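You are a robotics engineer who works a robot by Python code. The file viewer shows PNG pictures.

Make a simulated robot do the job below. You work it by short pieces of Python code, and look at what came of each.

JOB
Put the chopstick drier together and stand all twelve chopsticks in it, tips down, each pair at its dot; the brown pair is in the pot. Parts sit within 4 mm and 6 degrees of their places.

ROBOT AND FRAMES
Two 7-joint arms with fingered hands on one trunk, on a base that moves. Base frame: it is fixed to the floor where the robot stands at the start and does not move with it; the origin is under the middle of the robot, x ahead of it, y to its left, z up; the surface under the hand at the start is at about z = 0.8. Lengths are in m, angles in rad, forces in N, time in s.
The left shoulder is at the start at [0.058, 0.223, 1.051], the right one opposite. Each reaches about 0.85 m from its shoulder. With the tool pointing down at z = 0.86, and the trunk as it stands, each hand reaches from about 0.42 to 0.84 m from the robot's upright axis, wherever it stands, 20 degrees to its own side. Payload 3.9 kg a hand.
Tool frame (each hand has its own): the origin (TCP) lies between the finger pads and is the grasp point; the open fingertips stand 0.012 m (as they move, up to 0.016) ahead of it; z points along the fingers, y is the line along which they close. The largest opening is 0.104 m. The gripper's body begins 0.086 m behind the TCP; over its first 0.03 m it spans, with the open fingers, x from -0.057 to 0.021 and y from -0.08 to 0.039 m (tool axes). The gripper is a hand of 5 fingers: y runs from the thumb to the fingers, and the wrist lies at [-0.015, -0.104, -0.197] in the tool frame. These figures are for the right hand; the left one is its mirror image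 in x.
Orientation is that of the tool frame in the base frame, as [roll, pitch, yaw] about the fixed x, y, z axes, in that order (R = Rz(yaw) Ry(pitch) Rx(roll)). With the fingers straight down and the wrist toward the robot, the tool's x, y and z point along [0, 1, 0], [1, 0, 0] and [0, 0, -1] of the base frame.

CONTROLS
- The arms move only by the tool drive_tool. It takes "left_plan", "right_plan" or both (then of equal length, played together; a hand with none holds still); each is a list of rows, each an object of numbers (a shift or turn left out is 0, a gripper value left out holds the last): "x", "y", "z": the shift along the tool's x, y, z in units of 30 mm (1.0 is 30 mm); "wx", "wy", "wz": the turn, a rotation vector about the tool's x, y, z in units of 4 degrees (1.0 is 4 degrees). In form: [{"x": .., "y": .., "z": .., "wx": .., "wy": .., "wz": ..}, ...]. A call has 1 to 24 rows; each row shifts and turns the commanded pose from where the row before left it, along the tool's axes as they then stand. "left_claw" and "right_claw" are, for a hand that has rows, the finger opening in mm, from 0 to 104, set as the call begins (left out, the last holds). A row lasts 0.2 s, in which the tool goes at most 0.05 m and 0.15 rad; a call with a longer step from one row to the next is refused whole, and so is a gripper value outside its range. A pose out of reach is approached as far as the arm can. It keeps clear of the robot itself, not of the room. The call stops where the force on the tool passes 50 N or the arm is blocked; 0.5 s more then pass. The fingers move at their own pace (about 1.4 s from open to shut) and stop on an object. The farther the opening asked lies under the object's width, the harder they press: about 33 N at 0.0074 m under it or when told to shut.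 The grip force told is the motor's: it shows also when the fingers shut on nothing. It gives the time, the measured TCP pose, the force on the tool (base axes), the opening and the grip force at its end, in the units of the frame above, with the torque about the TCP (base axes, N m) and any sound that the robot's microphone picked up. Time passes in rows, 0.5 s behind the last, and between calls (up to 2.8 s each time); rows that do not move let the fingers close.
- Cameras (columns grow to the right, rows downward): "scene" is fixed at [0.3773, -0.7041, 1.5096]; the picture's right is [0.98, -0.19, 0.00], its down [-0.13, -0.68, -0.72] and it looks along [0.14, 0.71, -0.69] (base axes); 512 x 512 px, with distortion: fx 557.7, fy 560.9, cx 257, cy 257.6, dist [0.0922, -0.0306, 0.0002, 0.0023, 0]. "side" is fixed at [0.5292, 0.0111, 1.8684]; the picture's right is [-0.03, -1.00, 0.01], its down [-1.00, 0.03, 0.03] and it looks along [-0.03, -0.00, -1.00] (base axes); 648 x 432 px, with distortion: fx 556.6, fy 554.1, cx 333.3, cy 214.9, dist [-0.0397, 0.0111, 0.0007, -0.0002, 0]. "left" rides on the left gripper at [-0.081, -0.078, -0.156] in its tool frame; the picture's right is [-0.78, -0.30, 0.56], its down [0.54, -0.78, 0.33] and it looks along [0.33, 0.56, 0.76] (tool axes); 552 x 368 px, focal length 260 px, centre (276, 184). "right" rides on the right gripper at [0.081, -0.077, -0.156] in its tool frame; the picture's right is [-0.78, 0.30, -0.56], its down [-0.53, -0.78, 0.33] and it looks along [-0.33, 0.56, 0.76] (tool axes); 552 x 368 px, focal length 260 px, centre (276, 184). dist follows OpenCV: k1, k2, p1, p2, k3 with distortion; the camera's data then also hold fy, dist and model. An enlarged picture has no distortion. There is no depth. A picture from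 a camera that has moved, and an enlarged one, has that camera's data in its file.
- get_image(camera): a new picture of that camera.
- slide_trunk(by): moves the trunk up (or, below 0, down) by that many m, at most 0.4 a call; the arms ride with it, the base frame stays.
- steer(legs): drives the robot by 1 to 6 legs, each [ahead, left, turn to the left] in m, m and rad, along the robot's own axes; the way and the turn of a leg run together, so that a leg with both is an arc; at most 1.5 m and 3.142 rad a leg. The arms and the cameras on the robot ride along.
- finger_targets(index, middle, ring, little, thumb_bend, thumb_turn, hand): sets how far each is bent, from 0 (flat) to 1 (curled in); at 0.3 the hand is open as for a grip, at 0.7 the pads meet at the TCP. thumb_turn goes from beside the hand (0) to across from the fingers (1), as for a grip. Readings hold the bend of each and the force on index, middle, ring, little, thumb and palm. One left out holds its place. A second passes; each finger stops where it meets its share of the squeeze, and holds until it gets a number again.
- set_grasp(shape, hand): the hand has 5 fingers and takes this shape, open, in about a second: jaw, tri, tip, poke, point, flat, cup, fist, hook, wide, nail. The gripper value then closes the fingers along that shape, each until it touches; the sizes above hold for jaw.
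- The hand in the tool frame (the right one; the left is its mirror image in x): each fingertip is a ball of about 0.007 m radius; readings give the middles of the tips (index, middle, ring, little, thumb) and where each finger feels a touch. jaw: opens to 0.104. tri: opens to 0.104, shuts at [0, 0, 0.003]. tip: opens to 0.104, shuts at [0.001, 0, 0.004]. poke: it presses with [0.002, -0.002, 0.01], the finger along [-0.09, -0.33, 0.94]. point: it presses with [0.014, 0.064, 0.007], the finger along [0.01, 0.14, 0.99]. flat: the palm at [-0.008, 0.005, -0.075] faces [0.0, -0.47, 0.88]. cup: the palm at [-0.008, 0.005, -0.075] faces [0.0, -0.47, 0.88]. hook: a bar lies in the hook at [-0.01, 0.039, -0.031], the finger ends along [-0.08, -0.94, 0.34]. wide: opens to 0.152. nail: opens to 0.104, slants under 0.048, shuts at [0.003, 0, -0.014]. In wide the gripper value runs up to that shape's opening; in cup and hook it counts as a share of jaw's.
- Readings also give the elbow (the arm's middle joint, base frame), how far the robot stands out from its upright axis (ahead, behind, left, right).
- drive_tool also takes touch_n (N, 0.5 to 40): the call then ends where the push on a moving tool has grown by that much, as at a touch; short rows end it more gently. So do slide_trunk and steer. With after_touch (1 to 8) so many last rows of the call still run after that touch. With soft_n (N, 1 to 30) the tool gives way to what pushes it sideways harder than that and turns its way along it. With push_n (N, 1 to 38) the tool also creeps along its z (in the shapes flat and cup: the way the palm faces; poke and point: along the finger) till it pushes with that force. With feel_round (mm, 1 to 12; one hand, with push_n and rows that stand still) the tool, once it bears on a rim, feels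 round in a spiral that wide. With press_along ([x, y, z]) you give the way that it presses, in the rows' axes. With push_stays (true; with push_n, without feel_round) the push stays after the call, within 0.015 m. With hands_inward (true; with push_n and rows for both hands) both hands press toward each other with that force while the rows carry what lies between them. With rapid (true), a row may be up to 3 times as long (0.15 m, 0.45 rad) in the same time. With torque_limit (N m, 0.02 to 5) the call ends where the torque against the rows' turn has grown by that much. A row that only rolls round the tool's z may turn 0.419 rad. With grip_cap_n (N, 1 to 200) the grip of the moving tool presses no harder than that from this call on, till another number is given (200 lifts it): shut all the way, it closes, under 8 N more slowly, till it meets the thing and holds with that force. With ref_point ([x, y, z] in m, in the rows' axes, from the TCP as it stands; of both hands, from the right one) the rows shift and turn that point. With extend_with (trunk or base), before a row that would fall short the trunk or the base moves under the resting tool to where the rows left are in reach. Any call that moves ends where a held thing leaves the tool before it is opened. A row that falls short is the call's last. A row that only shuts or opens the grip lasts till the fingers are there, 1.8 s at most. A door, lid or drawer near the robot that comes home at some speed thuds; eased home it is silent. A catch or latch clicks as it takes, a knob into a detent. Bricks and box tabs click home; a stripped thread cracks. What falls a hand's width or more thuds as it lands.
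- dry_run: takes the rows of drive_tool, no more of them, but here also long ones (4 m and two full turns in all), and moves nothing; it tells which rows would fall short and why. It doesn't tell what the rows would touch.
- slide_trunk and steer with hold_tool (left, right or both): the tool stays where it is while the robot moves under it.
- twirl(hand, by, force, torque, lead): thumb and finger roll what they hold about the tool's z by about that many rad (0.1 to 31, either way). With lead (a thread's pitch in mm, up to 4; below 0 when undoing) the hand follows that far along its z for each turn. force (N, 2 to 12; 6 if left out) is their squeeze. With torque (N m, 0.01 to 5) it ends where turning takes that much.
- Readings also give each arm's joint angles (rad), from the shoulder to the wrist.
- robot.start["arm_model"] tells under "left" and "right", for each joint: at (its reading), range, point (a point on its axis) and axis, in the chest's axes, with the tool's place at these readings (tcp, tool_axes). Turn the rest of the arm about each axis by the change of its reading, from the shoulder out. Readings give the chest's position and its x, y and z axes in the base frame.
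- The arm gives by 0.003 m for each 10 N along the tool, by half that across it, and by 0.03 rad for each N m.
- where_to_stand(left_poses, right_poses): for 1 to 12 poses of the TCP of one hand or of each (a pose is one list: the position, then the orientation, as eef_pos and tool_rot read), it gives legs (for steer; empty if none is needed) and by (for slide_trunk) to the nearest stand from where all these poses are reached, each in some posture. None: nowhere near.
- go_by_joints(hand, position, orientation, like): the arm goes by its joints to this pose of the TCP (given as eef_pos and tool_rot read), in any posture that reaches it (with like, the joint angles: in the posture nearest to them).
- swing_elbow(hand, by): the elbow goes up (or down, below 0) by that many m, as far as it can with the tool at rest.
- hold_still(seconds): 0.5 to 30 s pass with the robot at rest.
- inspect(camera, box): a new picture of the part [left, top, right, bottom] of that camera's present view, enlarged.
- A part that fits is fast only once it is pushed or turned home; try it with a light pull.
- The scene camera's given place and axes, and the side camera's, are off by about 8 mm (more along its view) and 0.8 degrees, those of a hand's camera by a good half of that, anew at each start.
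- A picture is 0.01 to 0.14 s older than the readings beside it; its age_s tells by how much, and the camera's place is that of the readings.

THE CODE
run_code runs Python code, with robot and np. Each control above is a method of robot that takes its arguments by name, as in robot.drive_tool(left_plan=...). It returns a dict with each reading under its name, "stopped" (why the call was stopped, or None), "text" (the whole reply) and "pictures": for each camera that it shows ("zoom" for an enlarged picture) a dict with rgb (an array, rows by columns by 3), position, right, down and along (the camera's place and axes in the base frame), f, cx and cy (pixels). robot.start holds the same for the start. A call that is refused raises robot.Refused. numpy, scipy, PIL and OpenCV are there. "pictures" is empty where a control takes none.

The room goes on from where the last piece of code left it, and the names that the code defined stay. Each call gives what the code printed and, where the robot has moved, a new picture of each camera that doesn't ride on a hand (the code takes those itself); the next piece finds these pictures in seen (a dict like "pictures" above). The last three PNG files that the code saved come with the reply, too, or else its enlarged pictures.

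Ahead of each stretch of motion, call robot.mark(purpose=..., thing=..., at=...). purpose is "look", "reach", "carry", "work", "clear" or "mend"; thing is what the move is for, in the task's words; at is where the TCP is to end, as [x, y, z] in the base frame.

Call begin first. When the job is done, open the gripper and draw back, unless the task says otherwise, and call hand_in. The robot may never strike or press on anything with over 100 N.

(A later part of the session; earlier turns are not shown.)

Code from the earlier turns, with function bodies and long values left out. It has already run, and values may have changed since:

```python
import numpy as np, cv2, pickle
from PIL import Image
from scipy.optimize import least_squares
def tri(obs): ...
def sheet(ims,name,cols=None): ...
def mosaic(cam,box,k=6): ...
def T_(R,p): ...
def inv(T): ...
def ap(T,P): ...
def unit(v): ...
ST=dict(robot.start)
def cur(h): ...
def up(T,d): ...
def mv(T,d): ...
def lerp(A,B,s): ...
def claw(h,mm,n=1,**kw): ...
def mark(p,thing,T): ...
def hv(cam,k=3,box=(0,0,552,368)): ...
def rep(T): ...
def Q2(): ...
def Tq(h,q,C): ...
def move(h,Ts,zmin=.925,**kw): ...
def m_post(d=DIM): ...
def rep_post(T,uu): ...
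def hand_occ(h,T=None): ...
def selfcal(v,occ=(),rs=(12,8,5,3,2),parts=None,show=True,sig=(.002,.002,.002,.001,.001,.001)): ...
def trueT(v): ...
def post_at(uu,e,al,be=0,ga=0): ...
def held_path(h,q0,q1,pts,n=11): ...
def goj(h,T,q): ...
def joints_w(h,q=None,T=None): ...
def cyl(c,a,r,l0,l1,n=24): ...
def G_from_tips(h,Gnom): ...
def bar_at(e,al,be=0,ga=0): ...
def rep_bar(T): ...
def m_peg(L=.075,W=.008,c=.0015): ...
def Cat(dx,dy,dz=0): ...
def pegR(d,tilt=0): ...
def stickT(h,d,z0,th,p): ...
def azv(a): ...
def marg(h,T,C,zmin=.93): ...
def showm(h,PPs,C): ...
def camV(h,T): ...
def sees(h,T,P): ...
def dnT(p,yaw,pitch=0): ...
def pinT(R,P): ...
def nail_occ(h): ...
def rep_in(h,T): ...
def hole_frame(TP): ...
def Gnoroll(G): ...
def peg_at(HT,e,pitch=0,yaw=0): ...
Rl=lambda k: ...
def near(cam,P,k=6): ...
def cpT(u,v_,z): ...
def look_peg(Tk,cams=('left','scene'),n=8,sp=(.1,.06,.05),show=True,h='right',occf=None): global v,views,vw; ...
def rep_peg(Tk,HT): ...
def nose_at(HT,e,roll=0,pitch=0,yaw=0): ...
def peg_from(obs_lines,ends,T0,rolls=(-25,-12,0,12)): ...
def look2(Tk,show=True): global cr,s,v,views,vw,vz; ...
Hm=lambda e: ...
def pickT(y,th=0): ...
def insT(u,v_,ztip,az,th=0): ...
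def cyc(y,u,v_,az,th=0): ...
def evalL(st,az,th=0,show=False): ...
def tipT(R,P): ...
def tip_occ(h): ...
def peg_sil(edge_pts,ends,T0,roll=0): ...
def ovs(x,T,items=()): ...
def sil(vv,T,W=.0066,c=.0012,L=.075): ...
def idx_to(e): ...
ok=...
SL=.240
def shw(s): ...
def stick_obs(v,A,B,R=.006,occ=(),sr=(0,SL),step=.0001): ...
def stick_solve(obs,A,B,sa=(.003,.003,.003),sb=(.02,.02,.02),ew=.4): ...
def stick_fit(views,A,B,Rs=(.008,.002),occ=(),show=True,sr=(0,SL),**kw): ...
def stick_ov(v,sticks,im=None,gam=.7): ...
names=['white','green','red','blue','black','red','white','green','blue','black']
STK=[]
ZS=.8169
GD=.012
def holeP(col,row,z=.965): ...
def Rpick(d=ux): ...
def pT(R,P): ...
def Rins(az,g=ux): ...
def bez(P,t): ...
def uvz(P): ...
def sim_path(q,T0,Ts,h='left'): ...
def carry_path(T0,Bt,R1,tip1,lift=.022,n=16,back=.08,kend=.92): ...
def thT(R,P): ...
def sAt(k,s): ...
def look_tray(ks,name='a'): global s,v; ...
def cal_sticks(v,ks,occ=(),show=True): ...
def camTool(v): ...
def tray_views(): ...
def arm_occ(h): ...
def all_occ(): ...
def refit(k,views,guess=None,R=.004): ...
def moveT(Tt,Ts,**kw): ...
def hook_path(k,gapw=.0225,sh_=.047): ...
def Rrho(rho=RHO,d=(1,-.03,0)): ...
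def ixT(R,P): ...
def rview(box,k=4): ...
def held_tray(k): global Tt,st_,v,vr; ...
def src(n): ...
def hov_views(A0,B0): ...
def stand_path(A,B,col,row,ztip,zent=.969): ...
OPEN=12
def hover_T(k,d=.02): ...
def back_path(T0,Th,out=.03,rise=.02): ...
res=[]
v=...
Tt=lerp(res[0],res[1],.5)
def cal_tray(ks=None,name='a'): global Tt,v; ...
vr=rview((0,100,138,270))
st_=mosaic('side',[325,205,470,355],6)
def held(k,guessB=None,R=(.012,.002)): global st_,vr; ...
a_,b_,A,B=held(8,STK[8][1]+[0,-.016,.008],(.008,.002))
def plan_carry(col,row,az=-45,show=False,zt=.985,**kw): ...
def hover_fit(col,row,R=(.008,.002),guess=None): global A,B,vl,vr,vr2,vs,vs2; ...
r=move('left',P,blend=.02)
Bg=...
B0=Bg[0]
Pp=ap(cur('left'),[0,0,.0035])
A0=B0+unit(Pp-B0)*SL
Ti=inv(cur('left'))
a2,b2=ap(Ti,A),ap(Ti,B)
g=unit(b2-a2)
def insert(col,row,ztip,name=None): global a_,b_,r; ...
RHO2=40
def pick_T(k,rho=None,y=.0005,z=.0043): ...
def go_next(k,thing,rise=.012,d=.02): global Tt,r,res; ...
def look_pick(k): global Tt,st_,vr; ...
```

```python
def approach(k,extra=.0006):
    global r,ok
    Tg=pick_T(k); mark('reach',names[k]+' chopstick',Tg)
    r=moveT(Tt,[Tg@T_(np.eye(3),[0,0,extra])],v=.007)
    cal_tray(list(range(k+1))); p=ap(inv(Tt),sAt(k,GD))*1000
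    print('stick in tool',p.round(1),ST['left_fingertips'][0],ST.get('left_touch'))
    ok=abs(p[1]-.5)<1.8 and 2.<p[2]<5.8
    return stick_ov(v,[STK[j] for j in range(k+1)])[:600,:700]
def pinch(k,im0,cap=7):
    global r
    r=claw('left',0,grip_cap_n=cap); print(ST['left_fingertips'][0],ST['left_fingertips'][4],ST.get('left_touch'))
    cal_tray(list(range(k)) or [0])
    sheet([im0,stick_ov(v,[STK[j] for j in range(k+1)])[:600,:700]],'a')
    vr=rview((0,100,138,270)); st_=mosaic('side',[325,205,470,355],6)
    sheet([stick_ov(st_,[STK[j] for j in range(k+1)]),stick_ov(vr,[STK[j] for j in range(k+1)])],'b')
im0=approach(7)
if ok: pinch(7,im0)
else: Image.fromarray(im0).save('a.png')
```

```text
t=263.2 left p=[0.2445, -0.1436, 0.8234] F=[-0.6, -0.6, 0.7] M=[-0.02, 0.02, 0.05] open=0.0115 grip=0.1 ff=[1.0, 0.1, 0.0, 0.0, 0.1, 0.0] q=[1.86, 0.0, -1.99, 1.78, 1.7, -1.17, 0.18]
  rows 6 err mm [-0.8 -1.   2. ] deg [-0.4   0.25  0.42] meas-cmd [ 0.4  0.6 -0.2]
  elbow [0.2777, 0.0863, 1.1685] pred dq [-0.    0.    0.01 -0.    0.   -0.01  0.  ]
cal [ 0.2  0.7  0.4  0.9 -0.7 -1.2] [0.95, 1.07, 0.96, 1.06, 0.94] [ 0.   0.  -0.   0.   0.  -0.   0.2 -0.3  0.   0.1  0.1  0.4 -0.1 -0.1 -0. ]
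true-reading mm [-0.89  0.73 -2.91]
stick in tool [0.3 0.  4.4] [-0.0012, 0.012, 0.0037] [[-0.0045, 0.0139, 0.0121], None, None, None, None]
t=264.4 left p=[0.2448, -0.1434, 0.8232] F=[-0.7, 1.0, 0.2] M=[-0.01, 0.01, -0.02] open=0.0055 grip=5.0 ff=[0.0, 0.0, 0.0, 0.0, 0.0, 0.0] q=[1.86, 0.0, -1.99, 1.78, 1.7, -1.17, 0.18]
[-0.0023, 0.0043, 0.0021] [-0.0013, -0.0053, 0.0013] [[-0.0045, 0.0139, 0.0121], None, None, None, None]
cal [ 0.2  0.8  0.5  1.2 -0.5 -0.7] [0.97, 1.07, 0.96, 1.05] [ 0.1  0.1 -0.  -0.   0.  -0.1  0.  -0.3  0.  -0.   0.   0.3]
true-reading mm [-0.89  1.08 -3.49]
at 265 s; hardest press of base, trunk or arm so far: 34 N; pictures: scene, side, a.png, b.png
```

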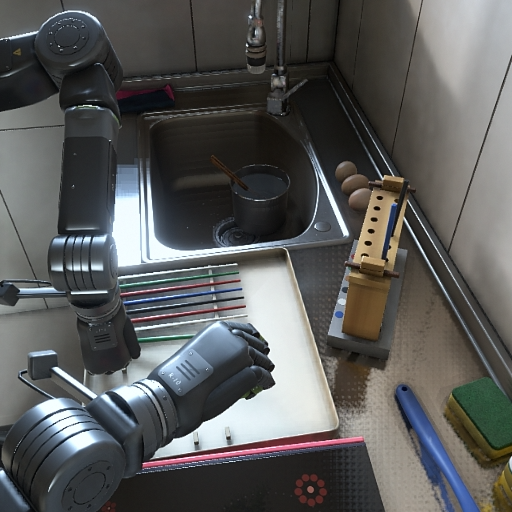

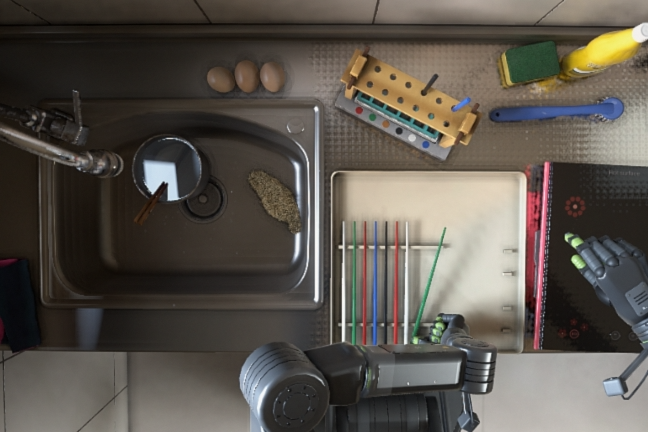

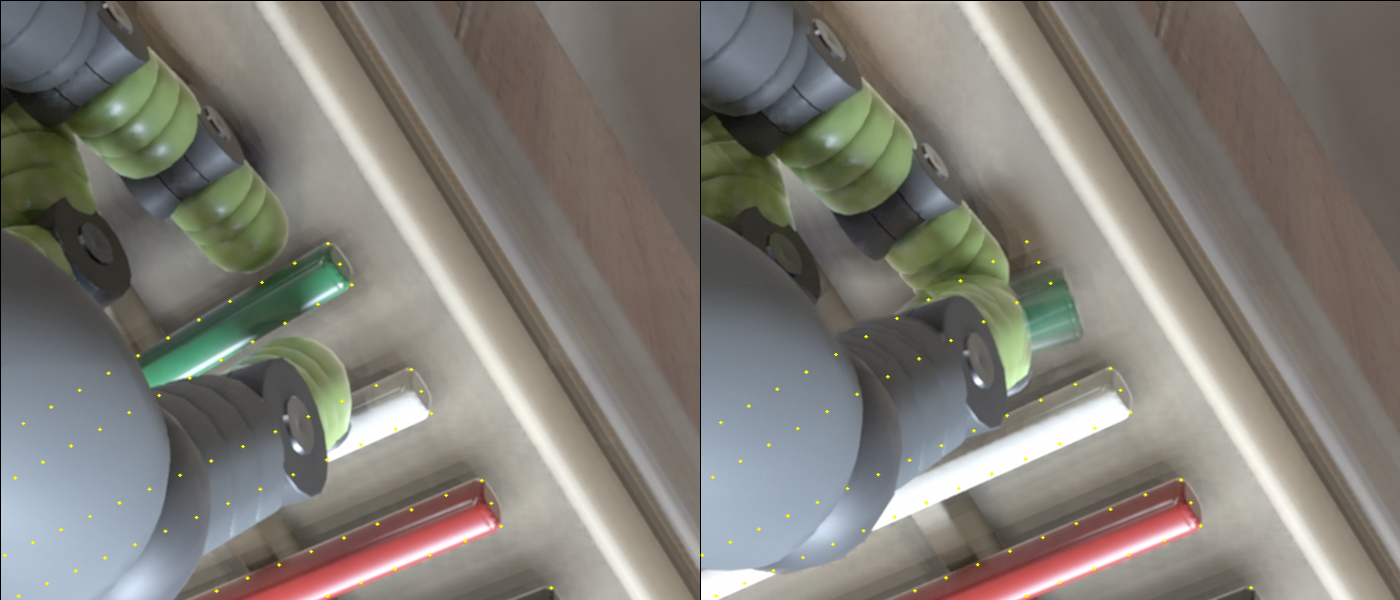

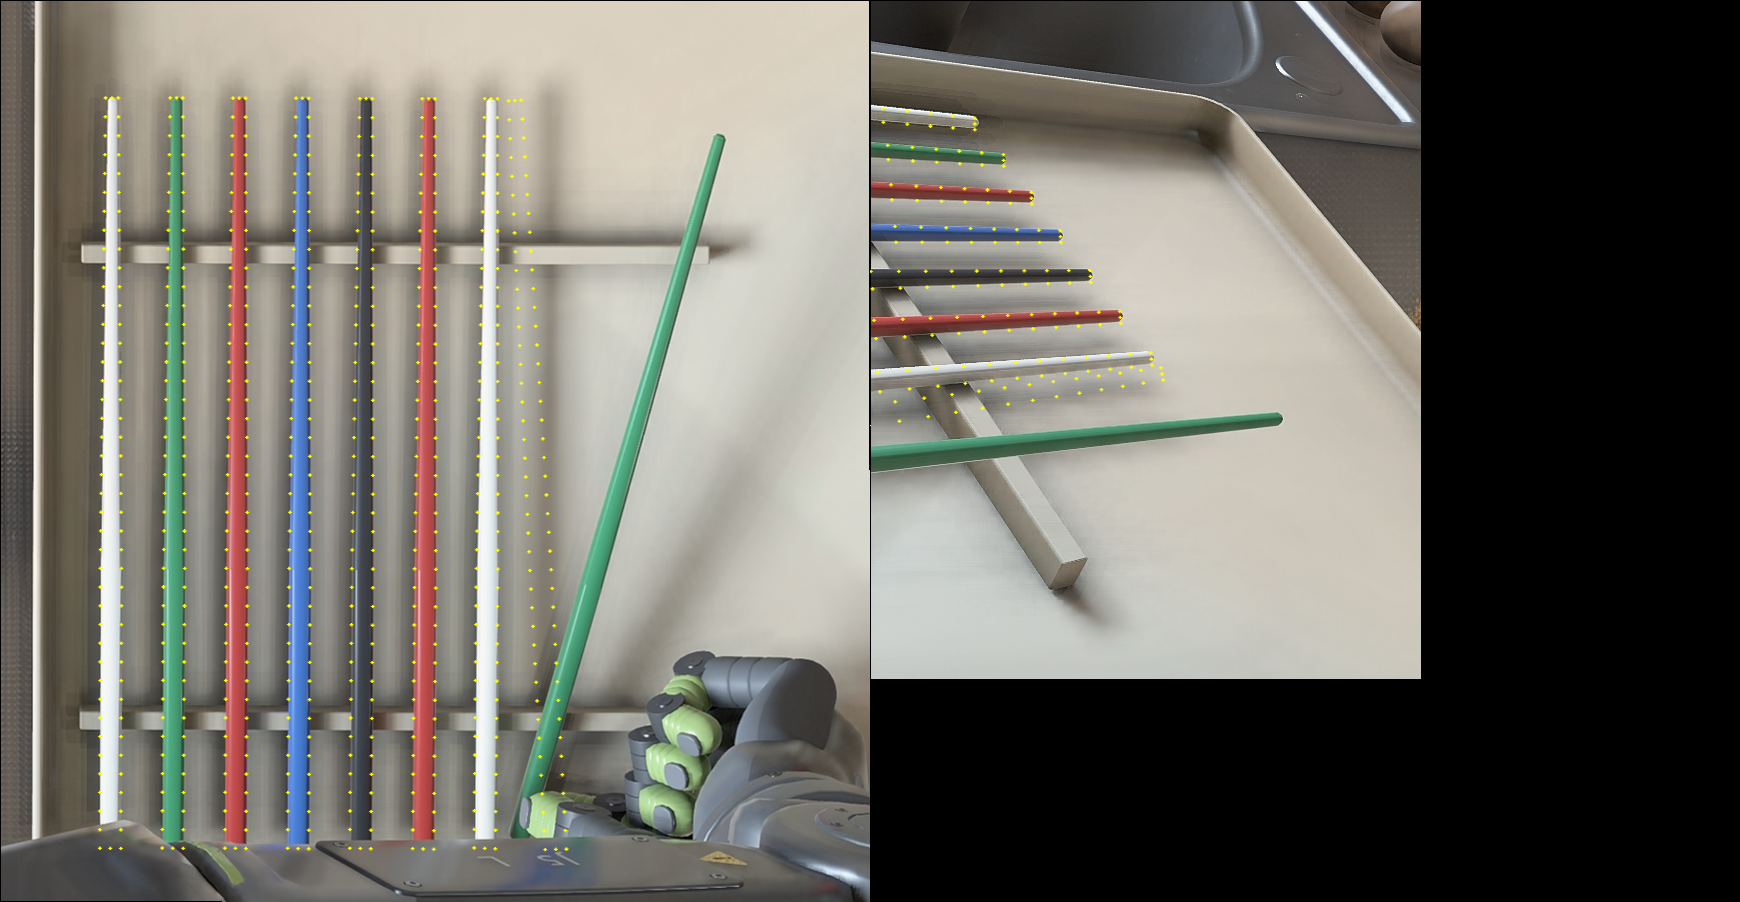

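```python
cal_tray(list(range(7))); st_=mosaic('side',[325,205,470,355],6); vr=rview((0,100,138,270))
Bg=tri([(st_,(720,136)),(vr,(1280-870,418))]); print(Bg)
A0=np.array([.232,-.128,.808]); A0=Bg[0]+unit(A0-Bg[0])*SL
A,B=stick_fit([st_,vr,v],A0,Bg[0],Rs=(.005,.002),occ=[tip_occ('left'),hand_occ('left'),hand_occ('right')]+arm_occ('left'),sa=(.004,)*3,sb=(.003,)*3)
print('in tool',ap(inv(Tt),A)*1000,ap(inv(Tt),A+unit(B-A)*GD)*1000)
sheet([stick_ov(st_,[(A,B)]),stick_ov(vr,[(A,B)])],'b'); Image.fromarray(stick_ov(v,[(A,B)])[:800,:900]).save('a.png')
for s_ in (0,.02,.04,.06,.07,.08,.19,.2): print(s_,(A+unit(B-A)*s_).round(4))
```

```text
cal [ 0.1  0.8  0.5  1.1 -0.5 -0.8] [0.95, 1.07, 0.96, 1.05] [ 0.1  0.1 -0.  -0.   0.  -0.1  0.1 -0.3  0.  -0.  -0.   0.3]
true-reading mm [-0.92  0.98 -3.39]
(array([ 0.461 , -0.1894,  0.8563]), array([0.0678, 0.0678]))
stick A [ 0.2336 -0.1292  0.8111] B [ 0.4614 -0.1895  0.8563] [('side', 1.04, 'B', (35, 237)), ('right', 1.08, 'B', (158, 237))] res [ 0.   0.   0.1 -0.1  0.  -0.1  0. ]
in tool [-9.7508 -4.84   15.4974] [ 1.5074 -3.6681 11.5123]
0 [ 0.2336 -0.1292  0.8111]
0.02 [ 0.2526 -0.1342  0.8148]
0.04 [ 0.2716 -0.1392  0.8186]
0.06 [ 0.2905 -0.1442  0.8224]
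0.07 [ 0.3    -0.1468  0.8243]
0.08 [ 0.3095 -0.1493  0.8261]
0.19 [ 0.414  -0.1769  0.8469]
0.2 [ 0.4234 -0.1794  0.8488]
at 265 s; hardest press of base, trunk or arm so far: 34 N; pictures: b.png, a.png
```

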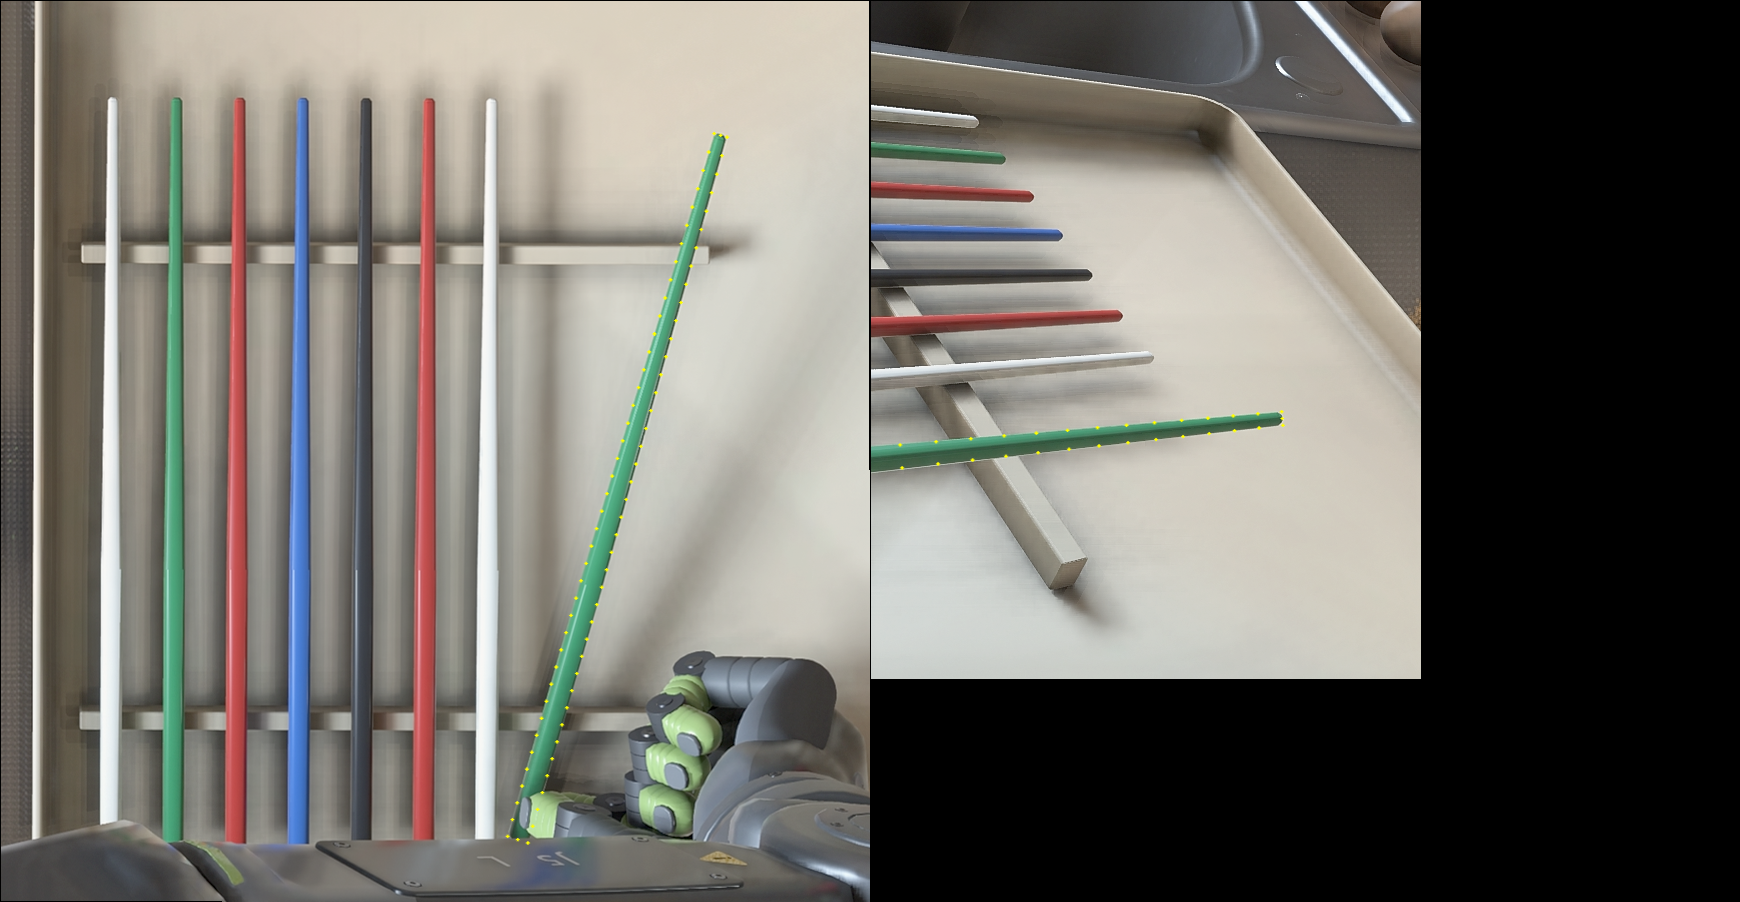

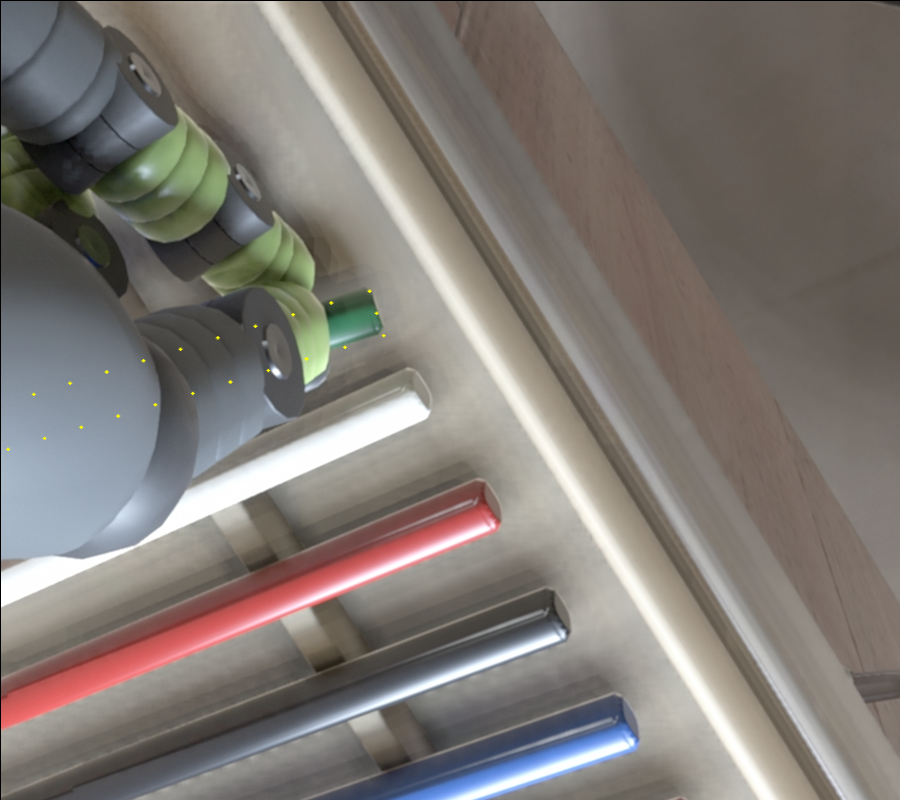

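```python
T1=up(cur('left'),.022); mark('mend','green chopstick',T1)
r=move('left',[T1],ref='meas',v=.005)
cal_tray(list(range(7))); st_=mosaic('side',[325,205,470,355],6); vr=rview((0,100,138,270))
A0=np.array([.2328,-.129,ZS]); B0=A0+SL*unit((B-A)*[1,1,0])
refit(7,[st_,vr,v],guess=(A0,B0),R=.006)
S_=[STK[j] for j in range(8)]
sheet([stick_ov(st_,S_),stick_ov(vr,S_)],'b'); Image.fromarray(stick_ov(v,S_)[:800,:900]).save('a.png')
```

```text
STOPPED: stopped in row 1 (left hand): the held thing left the tool; the commanded pose is now the measured one
t=265.9 left p=[0.2447, -0.1431, 0.8233] F=[0.1, 0.6, 0.3] M=[0.0, 0.04, 0.01] open=0.0001 grip=7.1 ff=[0.0, 0.0, 0.0, 0.1, 0.0, 0.1] q=[1.86, 0.01, -1.99, 1.79, 1.7, -1.17, 0.18]
  rows 8 err mm [ -0.1   0.3 -21.9] deg [0. 0. 0.] meas-cmd [0. 0. 0.]
  elbow [0.28, 0.0894, 1.1704] pred dq [-0.04 -0.01 -0.04 -0.01 -0.04  0.03  0.01]
cal [ 0.2  0.9  0.6  1.1 -0.5 -0.8] [0.94, 1.07, 0.96, 1.05] [ 0.1  0.1 -0.   0.  -0.  -0.1  0.1 -0.3 -0.  -0.  -0.   0.3]
true-reading mm [-0.88  0.97 -3.4 ]
stick A [ 0.2313 -0.1292  0.8172] B [ 0.4626 -0.1928  0.8175] [('side', 0.58, 'B', (38, 237)), ('right', 0.1, '', (164, 237)), ('left', 0.65, 'A', (2, 11))] res [ 0.1  0.2 -0.7 -0.8 -0.1 -0.  -0.3  0.2 -0.1]
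at 266 s; hardest press of base, trunk or arm so far: 34 N; pictures: scene, side, b.png, a.png
```

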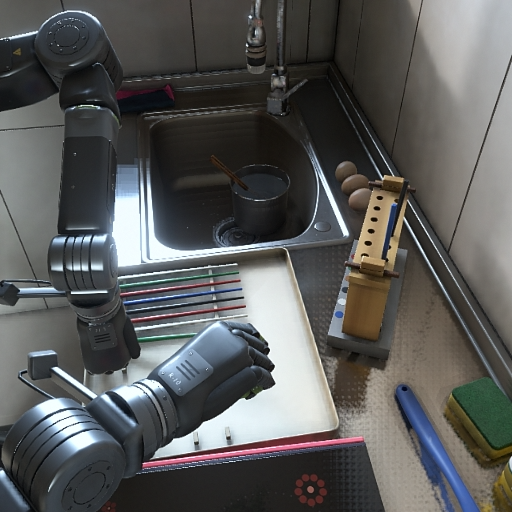

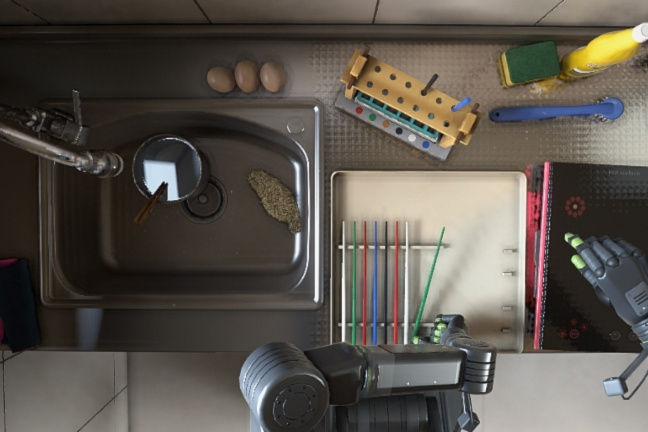

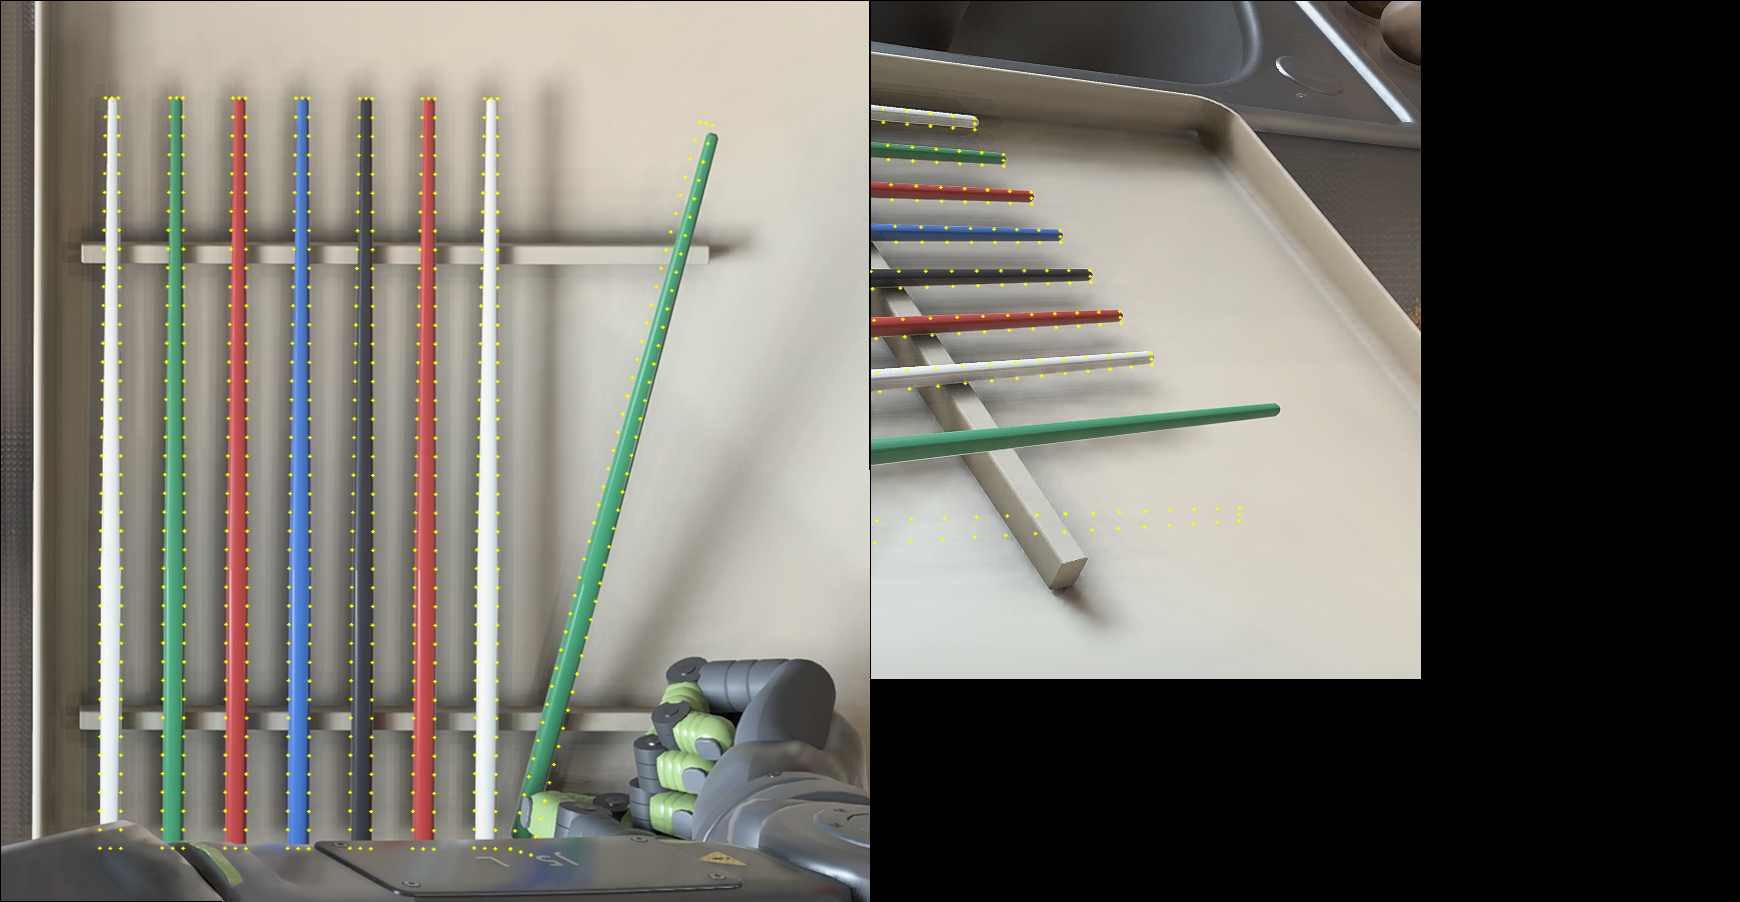

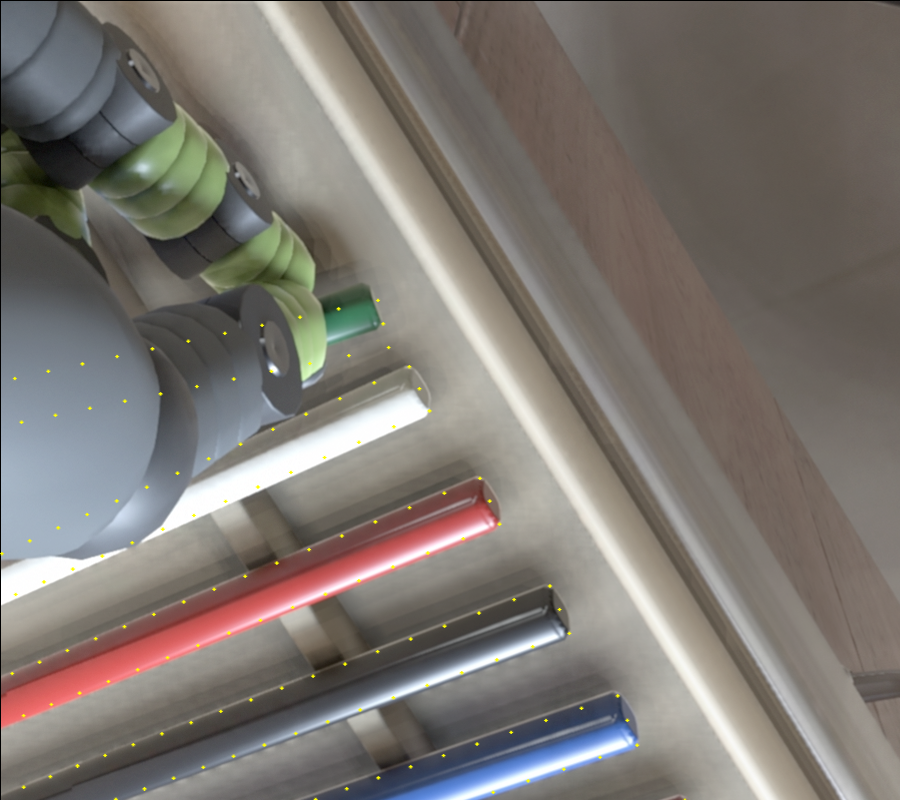

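```python
T1=up(cur('left'),.022); mark('mend','green chopstick',T1)
r=move('left',[T1],ref='meas',v=.005)
cal_tray(list(range(7))); st_=mosaic('side',[325,205,470,355],6); vr=rview((0,100,138,270))
A0=np.array([.2328,-.130,ZS]); B0=A0+SL*unit([.228,-.058,0])
refit(7,[st_,vr,v],guess=(A0,B0),R=.006)
S_=[STK[j] for j in range(8)]
sheet([stick_ov(st_,S_),stick_ov(vr,S_)],'b'); Image.fromarray(stick_ov(v,S_)[:800,:900]).save('a.png')
```

```text
t=267.8 left p=[0.2448, -0.1441, 0.8438] F=[0.2, -0.6, -0.6] M=[-0.01, -0.02, -0.02] open=0.0001 grip=7.0 ff=[0.0, 0.0, 0.1, 0.0, 0.0, 0.0] q=[1.89, 0.02, -1.95, 1.8, 1.73, -1.21, 0.17]
  rows 8 err mm [ 0.1 -1.  -1.5] deg [ 0.   -0.06  0.06] meas-cmd [ 0.1 -1.  -1.5]
  elbow [0.2796, 0.0889, 1.1838] pred dq [-0.  0.  0. -0. -0. -0.  0.]
cal [ 0.5  1.   0.6  1.6 -1.  -0.2] [0.76, 0.94, 1.05, 1.03, 0.96, 1.01, 1.06] [ 0.8  0.8  0.   0.1 -0.1 -0.1  0.   0.  -0.1 -0.1 -0.1  0.  -0.2  0.1  0.1 -0.   0.   0.1  0.1  0.4]
true-reading mm [-0.95  1.12 -2.25]
stick A [ 0.2338 -0.1289  0.8168] B [ 0.4666 -0.1869  0.8167] [('side', 0.34, '', (26, 237)), ('right', 0.22, '', (161, 237)), ('left', 0.66, 'A', (2, 17))] res [-0.  -0.1  0.3 -0.1 -0.  -0.2  0.1 -0. ]
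at 268 s; hardest press of base, trunk or arm so far: 34 N; pictures: scene, side, b.png, a.png
```

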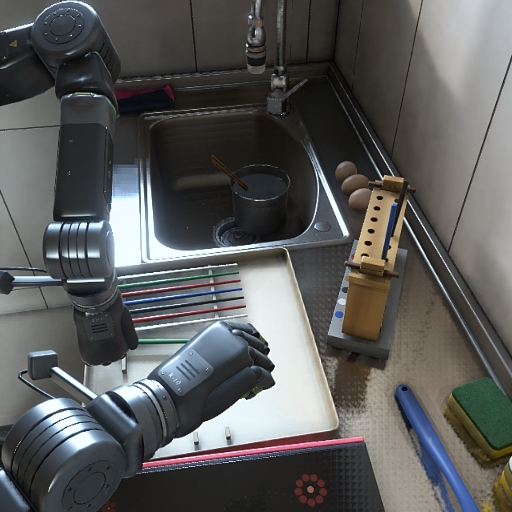

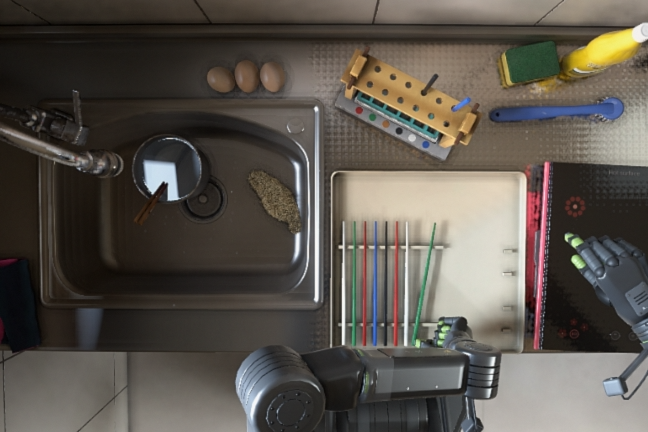

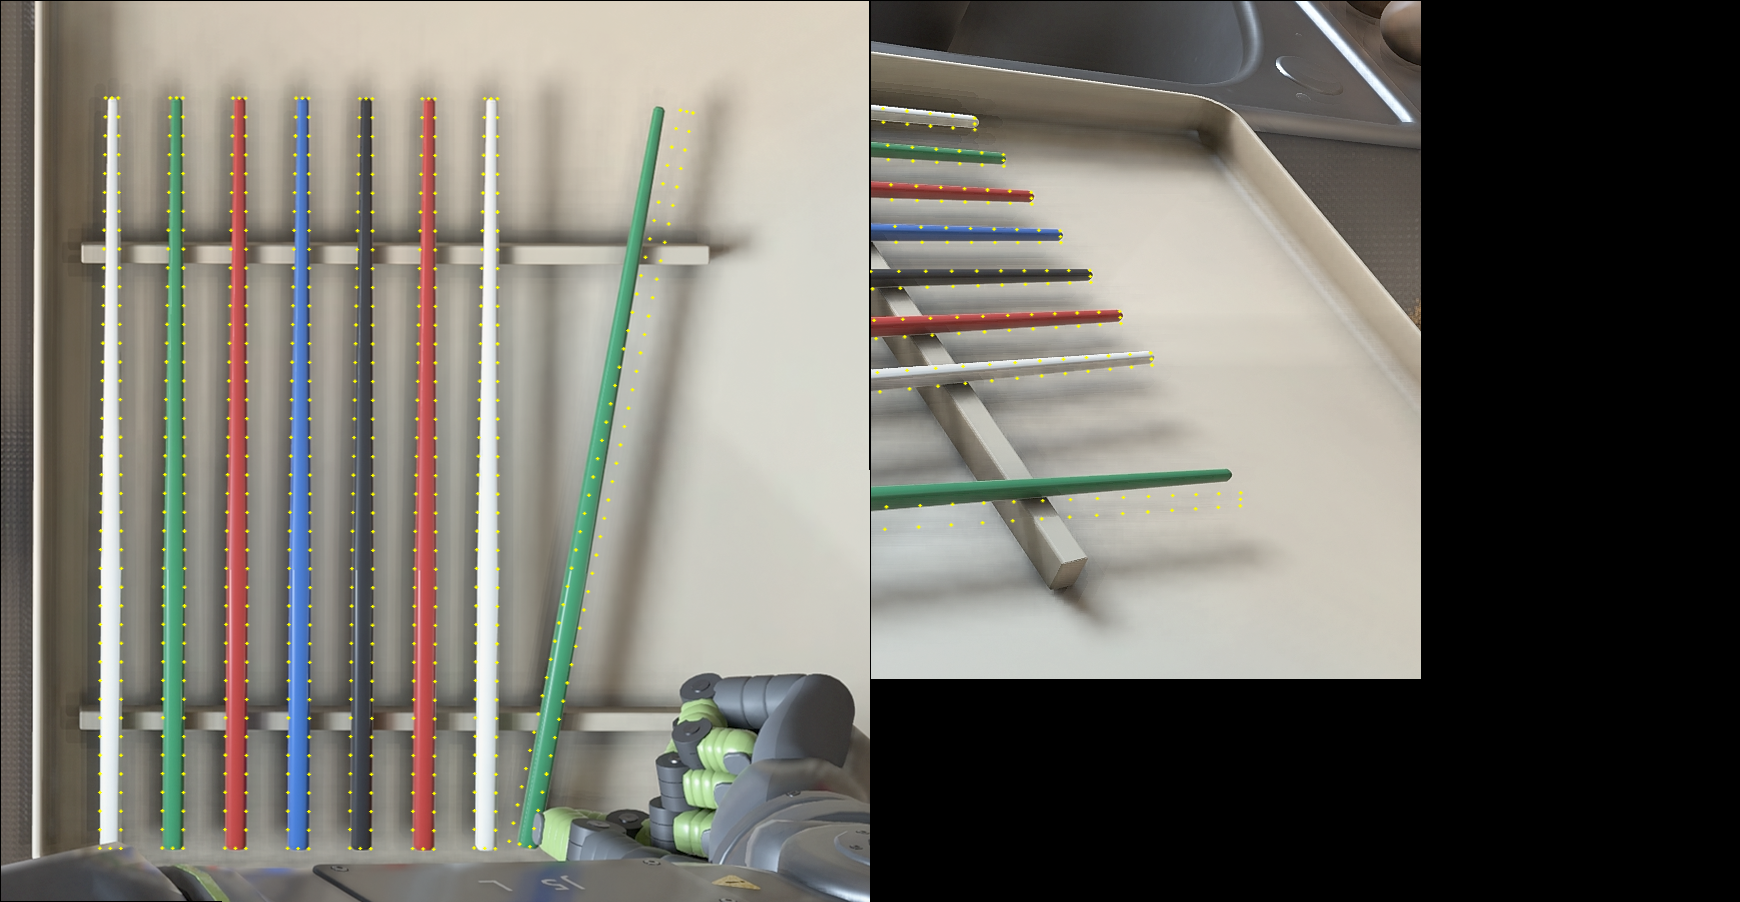

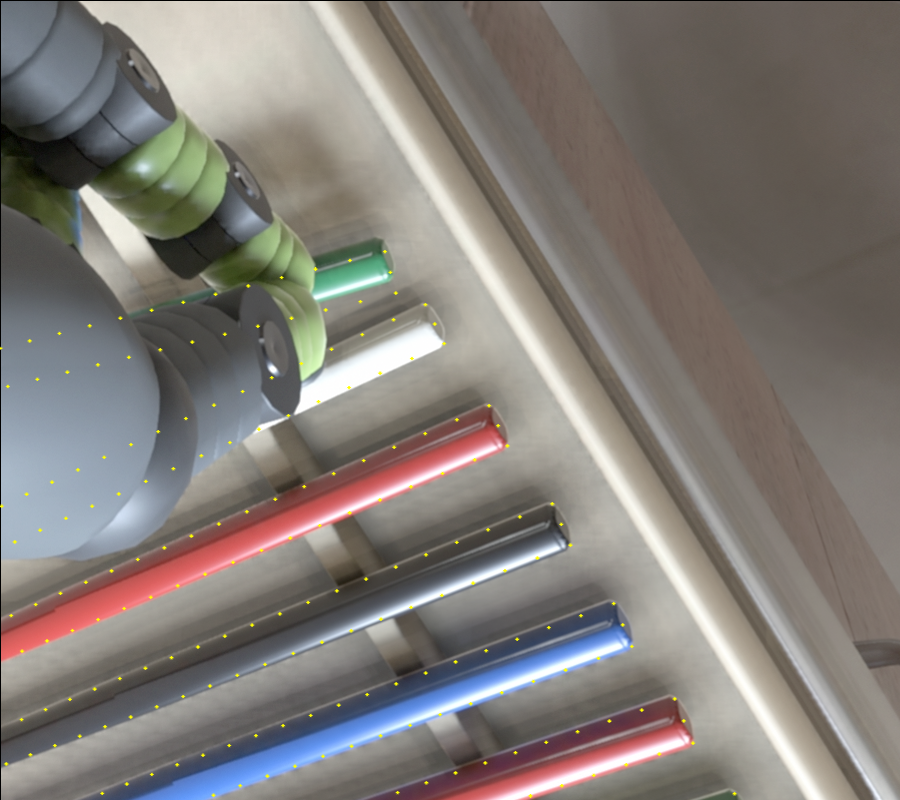

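```python
def onz(vw,uv,z=ZS):
    s=least_squares(lambda x: vw.proj(np.array([x[0],x[1],z]))-np.array(uv,float),[.4,-.1]); return np.array([*s.x,z])
refit(7,[st_,vr,v],guess=(onz(st_,(527,846)),onz(st_,(659,107))),R=.003)
S_=[STK[j] for j in range(8)]
sheet([stick_ov(st_,S_),stick_ov(v,S_)[:800,:900]],'a')
def gap(k,s):
    p=sAt(k,s); A_,B_=STK[k-1]; d=unit(B_-A_); return np.linalg.norm(np.cross(p-A_,d))-.0067
print([(s,round(gap(7,s/1000)*1000,1)) for s in (12,40,50,55,60,65,70,75,80)])
```

```text
stick A [ 0.2329 -0.1314  0.8171] B [ 0.4684 -0.1779  0.8176] [('side', 1.0, 'B', (27, 237)), ('right', 1.06, 'B', (161, 237)), ('left', 0.94, 'A', (2, 14))] res [ 0.1  0.3  0.1 -0.3 -0.1 -0.   0.   0.1 -0.1  0. ]
[(12, np.float64(8.8)), (40, np.float64(13.4)), (50, np.float64(15.1)), (55, np.float64(15.9)), (60, np.float64(16.7)), (65, np.float64(17.5)), (70, np.float64(18.4)), (75, np.float64(19.2)), (80, np.float64(20.0))]
at 268 s; hardest press of base, trunk or arm so far: 34 N; pictures: a.png
```

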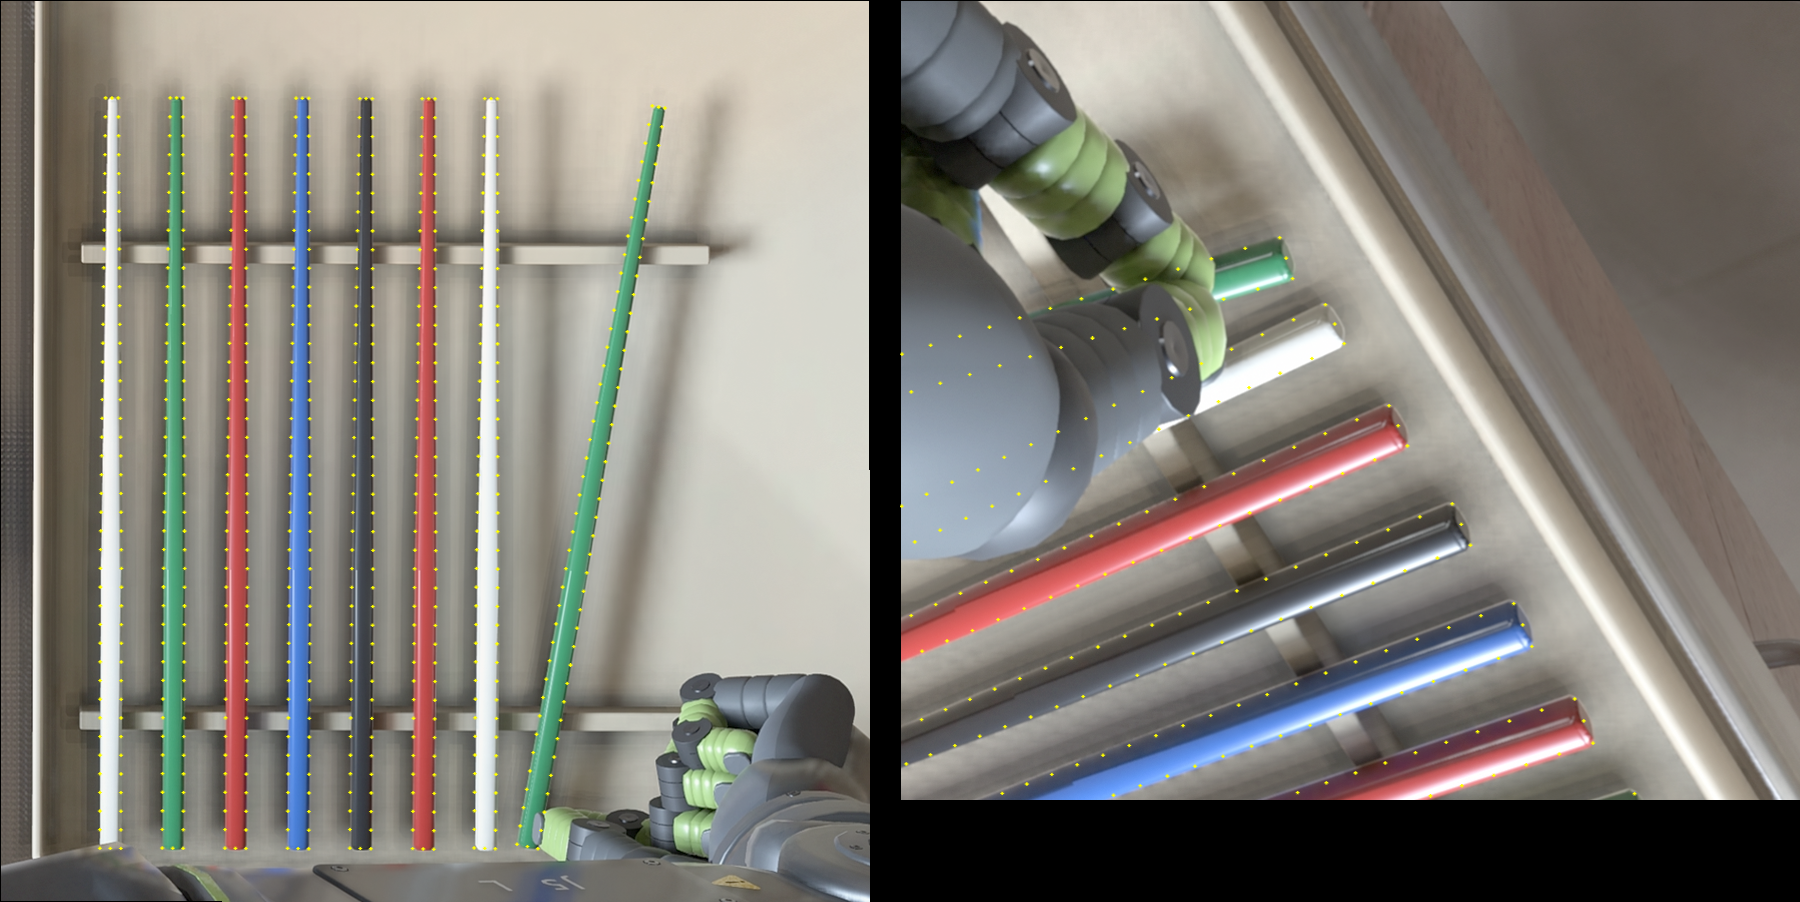

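```python
RHO2=18; OPEN=11; SG={7:.068}
def pick_T(k,rho=None,y=-.0004,z=.0035):
    R=Rrho(RHO2 if rho is None else rho,STK[k][1]-STK[k][0]); return T_(R,sAt(k,SG.get(k,GD))-R@[0,y,z])
def cal_tray(ks=None,box=(230,180,500,368)):
    global v,Tt
    v=hv('left',5,box)
    for it in range(2): cal_sticks(v,ks,[tip_occ('left'),hand_occ('left')],show=it==1)
    Tt=camTool(v); print('true-reading mm',((Tt[:3,3]-cur('left')[:3,3])*1000).round(2))
    return Tt
def look_pick(k):
    global Tt,st_,vr
    res=[cal_tray(list(range(k+1))) for i in range(2)]; Tt=lerp(res[0],res[1],.5)
    print('stick in tool',(ap(inv(Tt),sAt(k,SG.get(k,GD)))*1000).round(1),(np.array(ST['left_fingertips'])[[0,4]]*1000).tolist())
    st_=mosaic('side',[325,205,470,355],6); S_=[STK[j] for j in range(k+1)]
    sheet([stick_ov(v,S_)[:900,:1100],stick_ov(st_,S_)],'a')
def approach(k,extra=.0006):
    global r,ok
    Tg=pick_T(k); mark('reach',names[k]+' chopstick',Tg)
    r=moveT(Tt,[Tg@T_(np.eye(3),[0,0,extra])],v=.007)
    cal_tray(list(range(k+1))); p=ap(inv(Tt),sAt(k,SG.get(k,GD)))*1000
    print('stick in tool',p.round(1),ST['left_fingertips'][0],r.get('left_touch'))
    ok=abs(p[1])<1.8 and 1.5<p[2]<4.8
    return stick_ov(v,[STK[j] for j in range(k+1)])[:600,:700]
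Th=hover_T(7,.02); Tm=hover_T(7,.032); Tm=lerp(cur('left'),Tm,.75); Tm[2,3]=max(Tm[2,3],.846)
print(sim_path(np.array(ST['left_joint angles']),cur('left'),[Tm,Th,pick_T(7)]))
mark('mend','green chopstick',Th)
r=moveT(Tt,[Tm,Th],claw=OPEN,v=.02,blend=.02)
look_pick(7)
```

```text
(array([ 1.7292,  0.2891, -1.8829,  1.7832,  1.681 , -0.9547, -0.3306]), np.float64(0.42), np.float64(1.131), np.float64(0.0005))
t=269.4 left p=[0.2984, -0.1533, 0.8431] F=[0.7, -0.1, 0.7] M=[0.01, 0.02, 0.0] open=0.0117 grip=0.0 ff=[0.1, 0.0, 0.1, 0.0, 0.1, 0.1] q=[1.77, 0.27, -1.85, 1.78, 1.72, -0.99, -0.31]
  rows 7 err mm [-0.8 -0.3  1.3] deg [ 0.34 -0.02  0.12] meas-cmd [-0.7 -1.3 -0.2]
  elbow [0.277, 0.1677, 1.1448] pred dq [ 0.01 -0.01  0.   -0.    0.01 -0.    0.  ]
cal [ 0.4  0.9  0.8  1.2 -0.5 -1. ] [1.03, 1.07, 1.04, 1.09, 1.01, 1.03] [ 0.2  0.2 -0.1 -0.3 -0.3 -0.1  0.2  0.2  0.1 -0.3 -0.4  0.1  0.2  0.2 -0.   0.1 -0.2  0.1]
true-reading mm [-0.08  1.68 -2.06]
cal [ 0.4  0.9  0.7  1.1 -0.5 -1. ] [1.03, 1.07, 1.04, 1.09, 1.01, 1.03] [ 0.2  0.2 -0.1 -0.3 -0.3 -0.   0.2  0.2  0.1 -0.3 -0.4  0.1  0.2  0.2 -0.   0.1 -0.2  0.1]
true-reading mm [-0.07  1.68 -2.05]
stick in tool [-0.1  0.6 24.9] [[-1.4, 13.0, 3.6], [-0.1, -14.1, 2.9]]
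at 269 s; hardest press of base, trunk or arm so far: 34 N; pictures: scene, side
```

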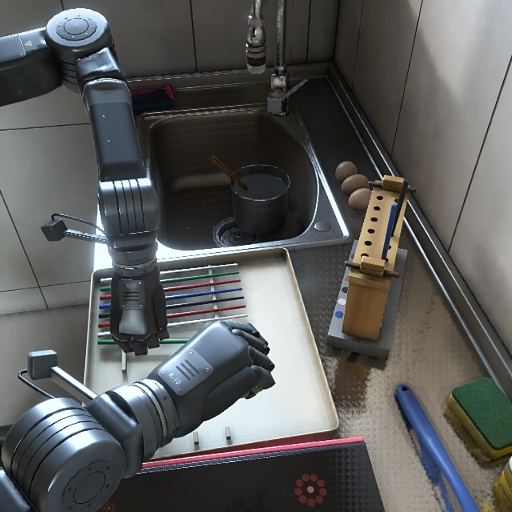

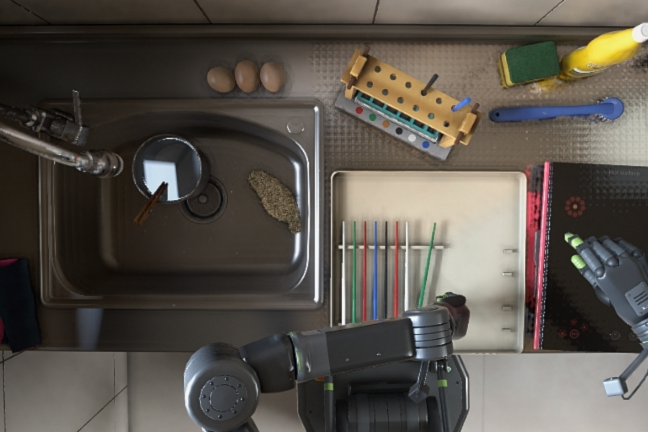

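```python
im0=approach(7,extra=.001); print(ok)
s=near('scene',sAt(7,.068),6)
sheet([stick_ov(v,[STK[j] for j in range(8)])[:700,:1000],stick_ov(s,[STK[6],STK[7]])],'a')
```

```text
t=271.0 left p=[0.2995, -0.1462, 0.8193] F=[-0.1, -0.3, -0.2] M=[0.02, 0.0, -0.03] open=0.0117 grip=0.0 ff=[0.1, 0.1, 0.0, 0.0, 0.1, 0.1] q=[1.73, 0.29, -1.87, 1.78, 1.68, -0.96, -0.33]
  rows 6 err mm [-0.   1.1 -2.2] deg [-0.19  0.1  -0.3 ] meas-cmd [-0.7 -0.  -2.3]
  elbow [0.2751, 0.1778, 1.1248] pred dq [-0.01  0.    0.01  0.   -0.   -0.   -0.  ]
cal [ 0.2  0.9  0.5  1.1 -0.5 -1.6] [1.04, 1.04, 1.01, 1.08, 1.01, 1.03] [ 0.2  0.2  0.2 -0.2 -0.2 -0.1  0.2  0.2  0.1 -0.3 -0.3  0.   0.2  0.2 -0.1  0.1 -0.3  0. ]
true-reading mm [-0.32  0.14 -0.56]
stick in tool [ 0.2 -1.   2. ] [-0.0014, 0.013, 0.0036] None
True
at 271 s; hardest press of base, trunk or arm so far: 34 N; pictures: scene, side, a.png
```

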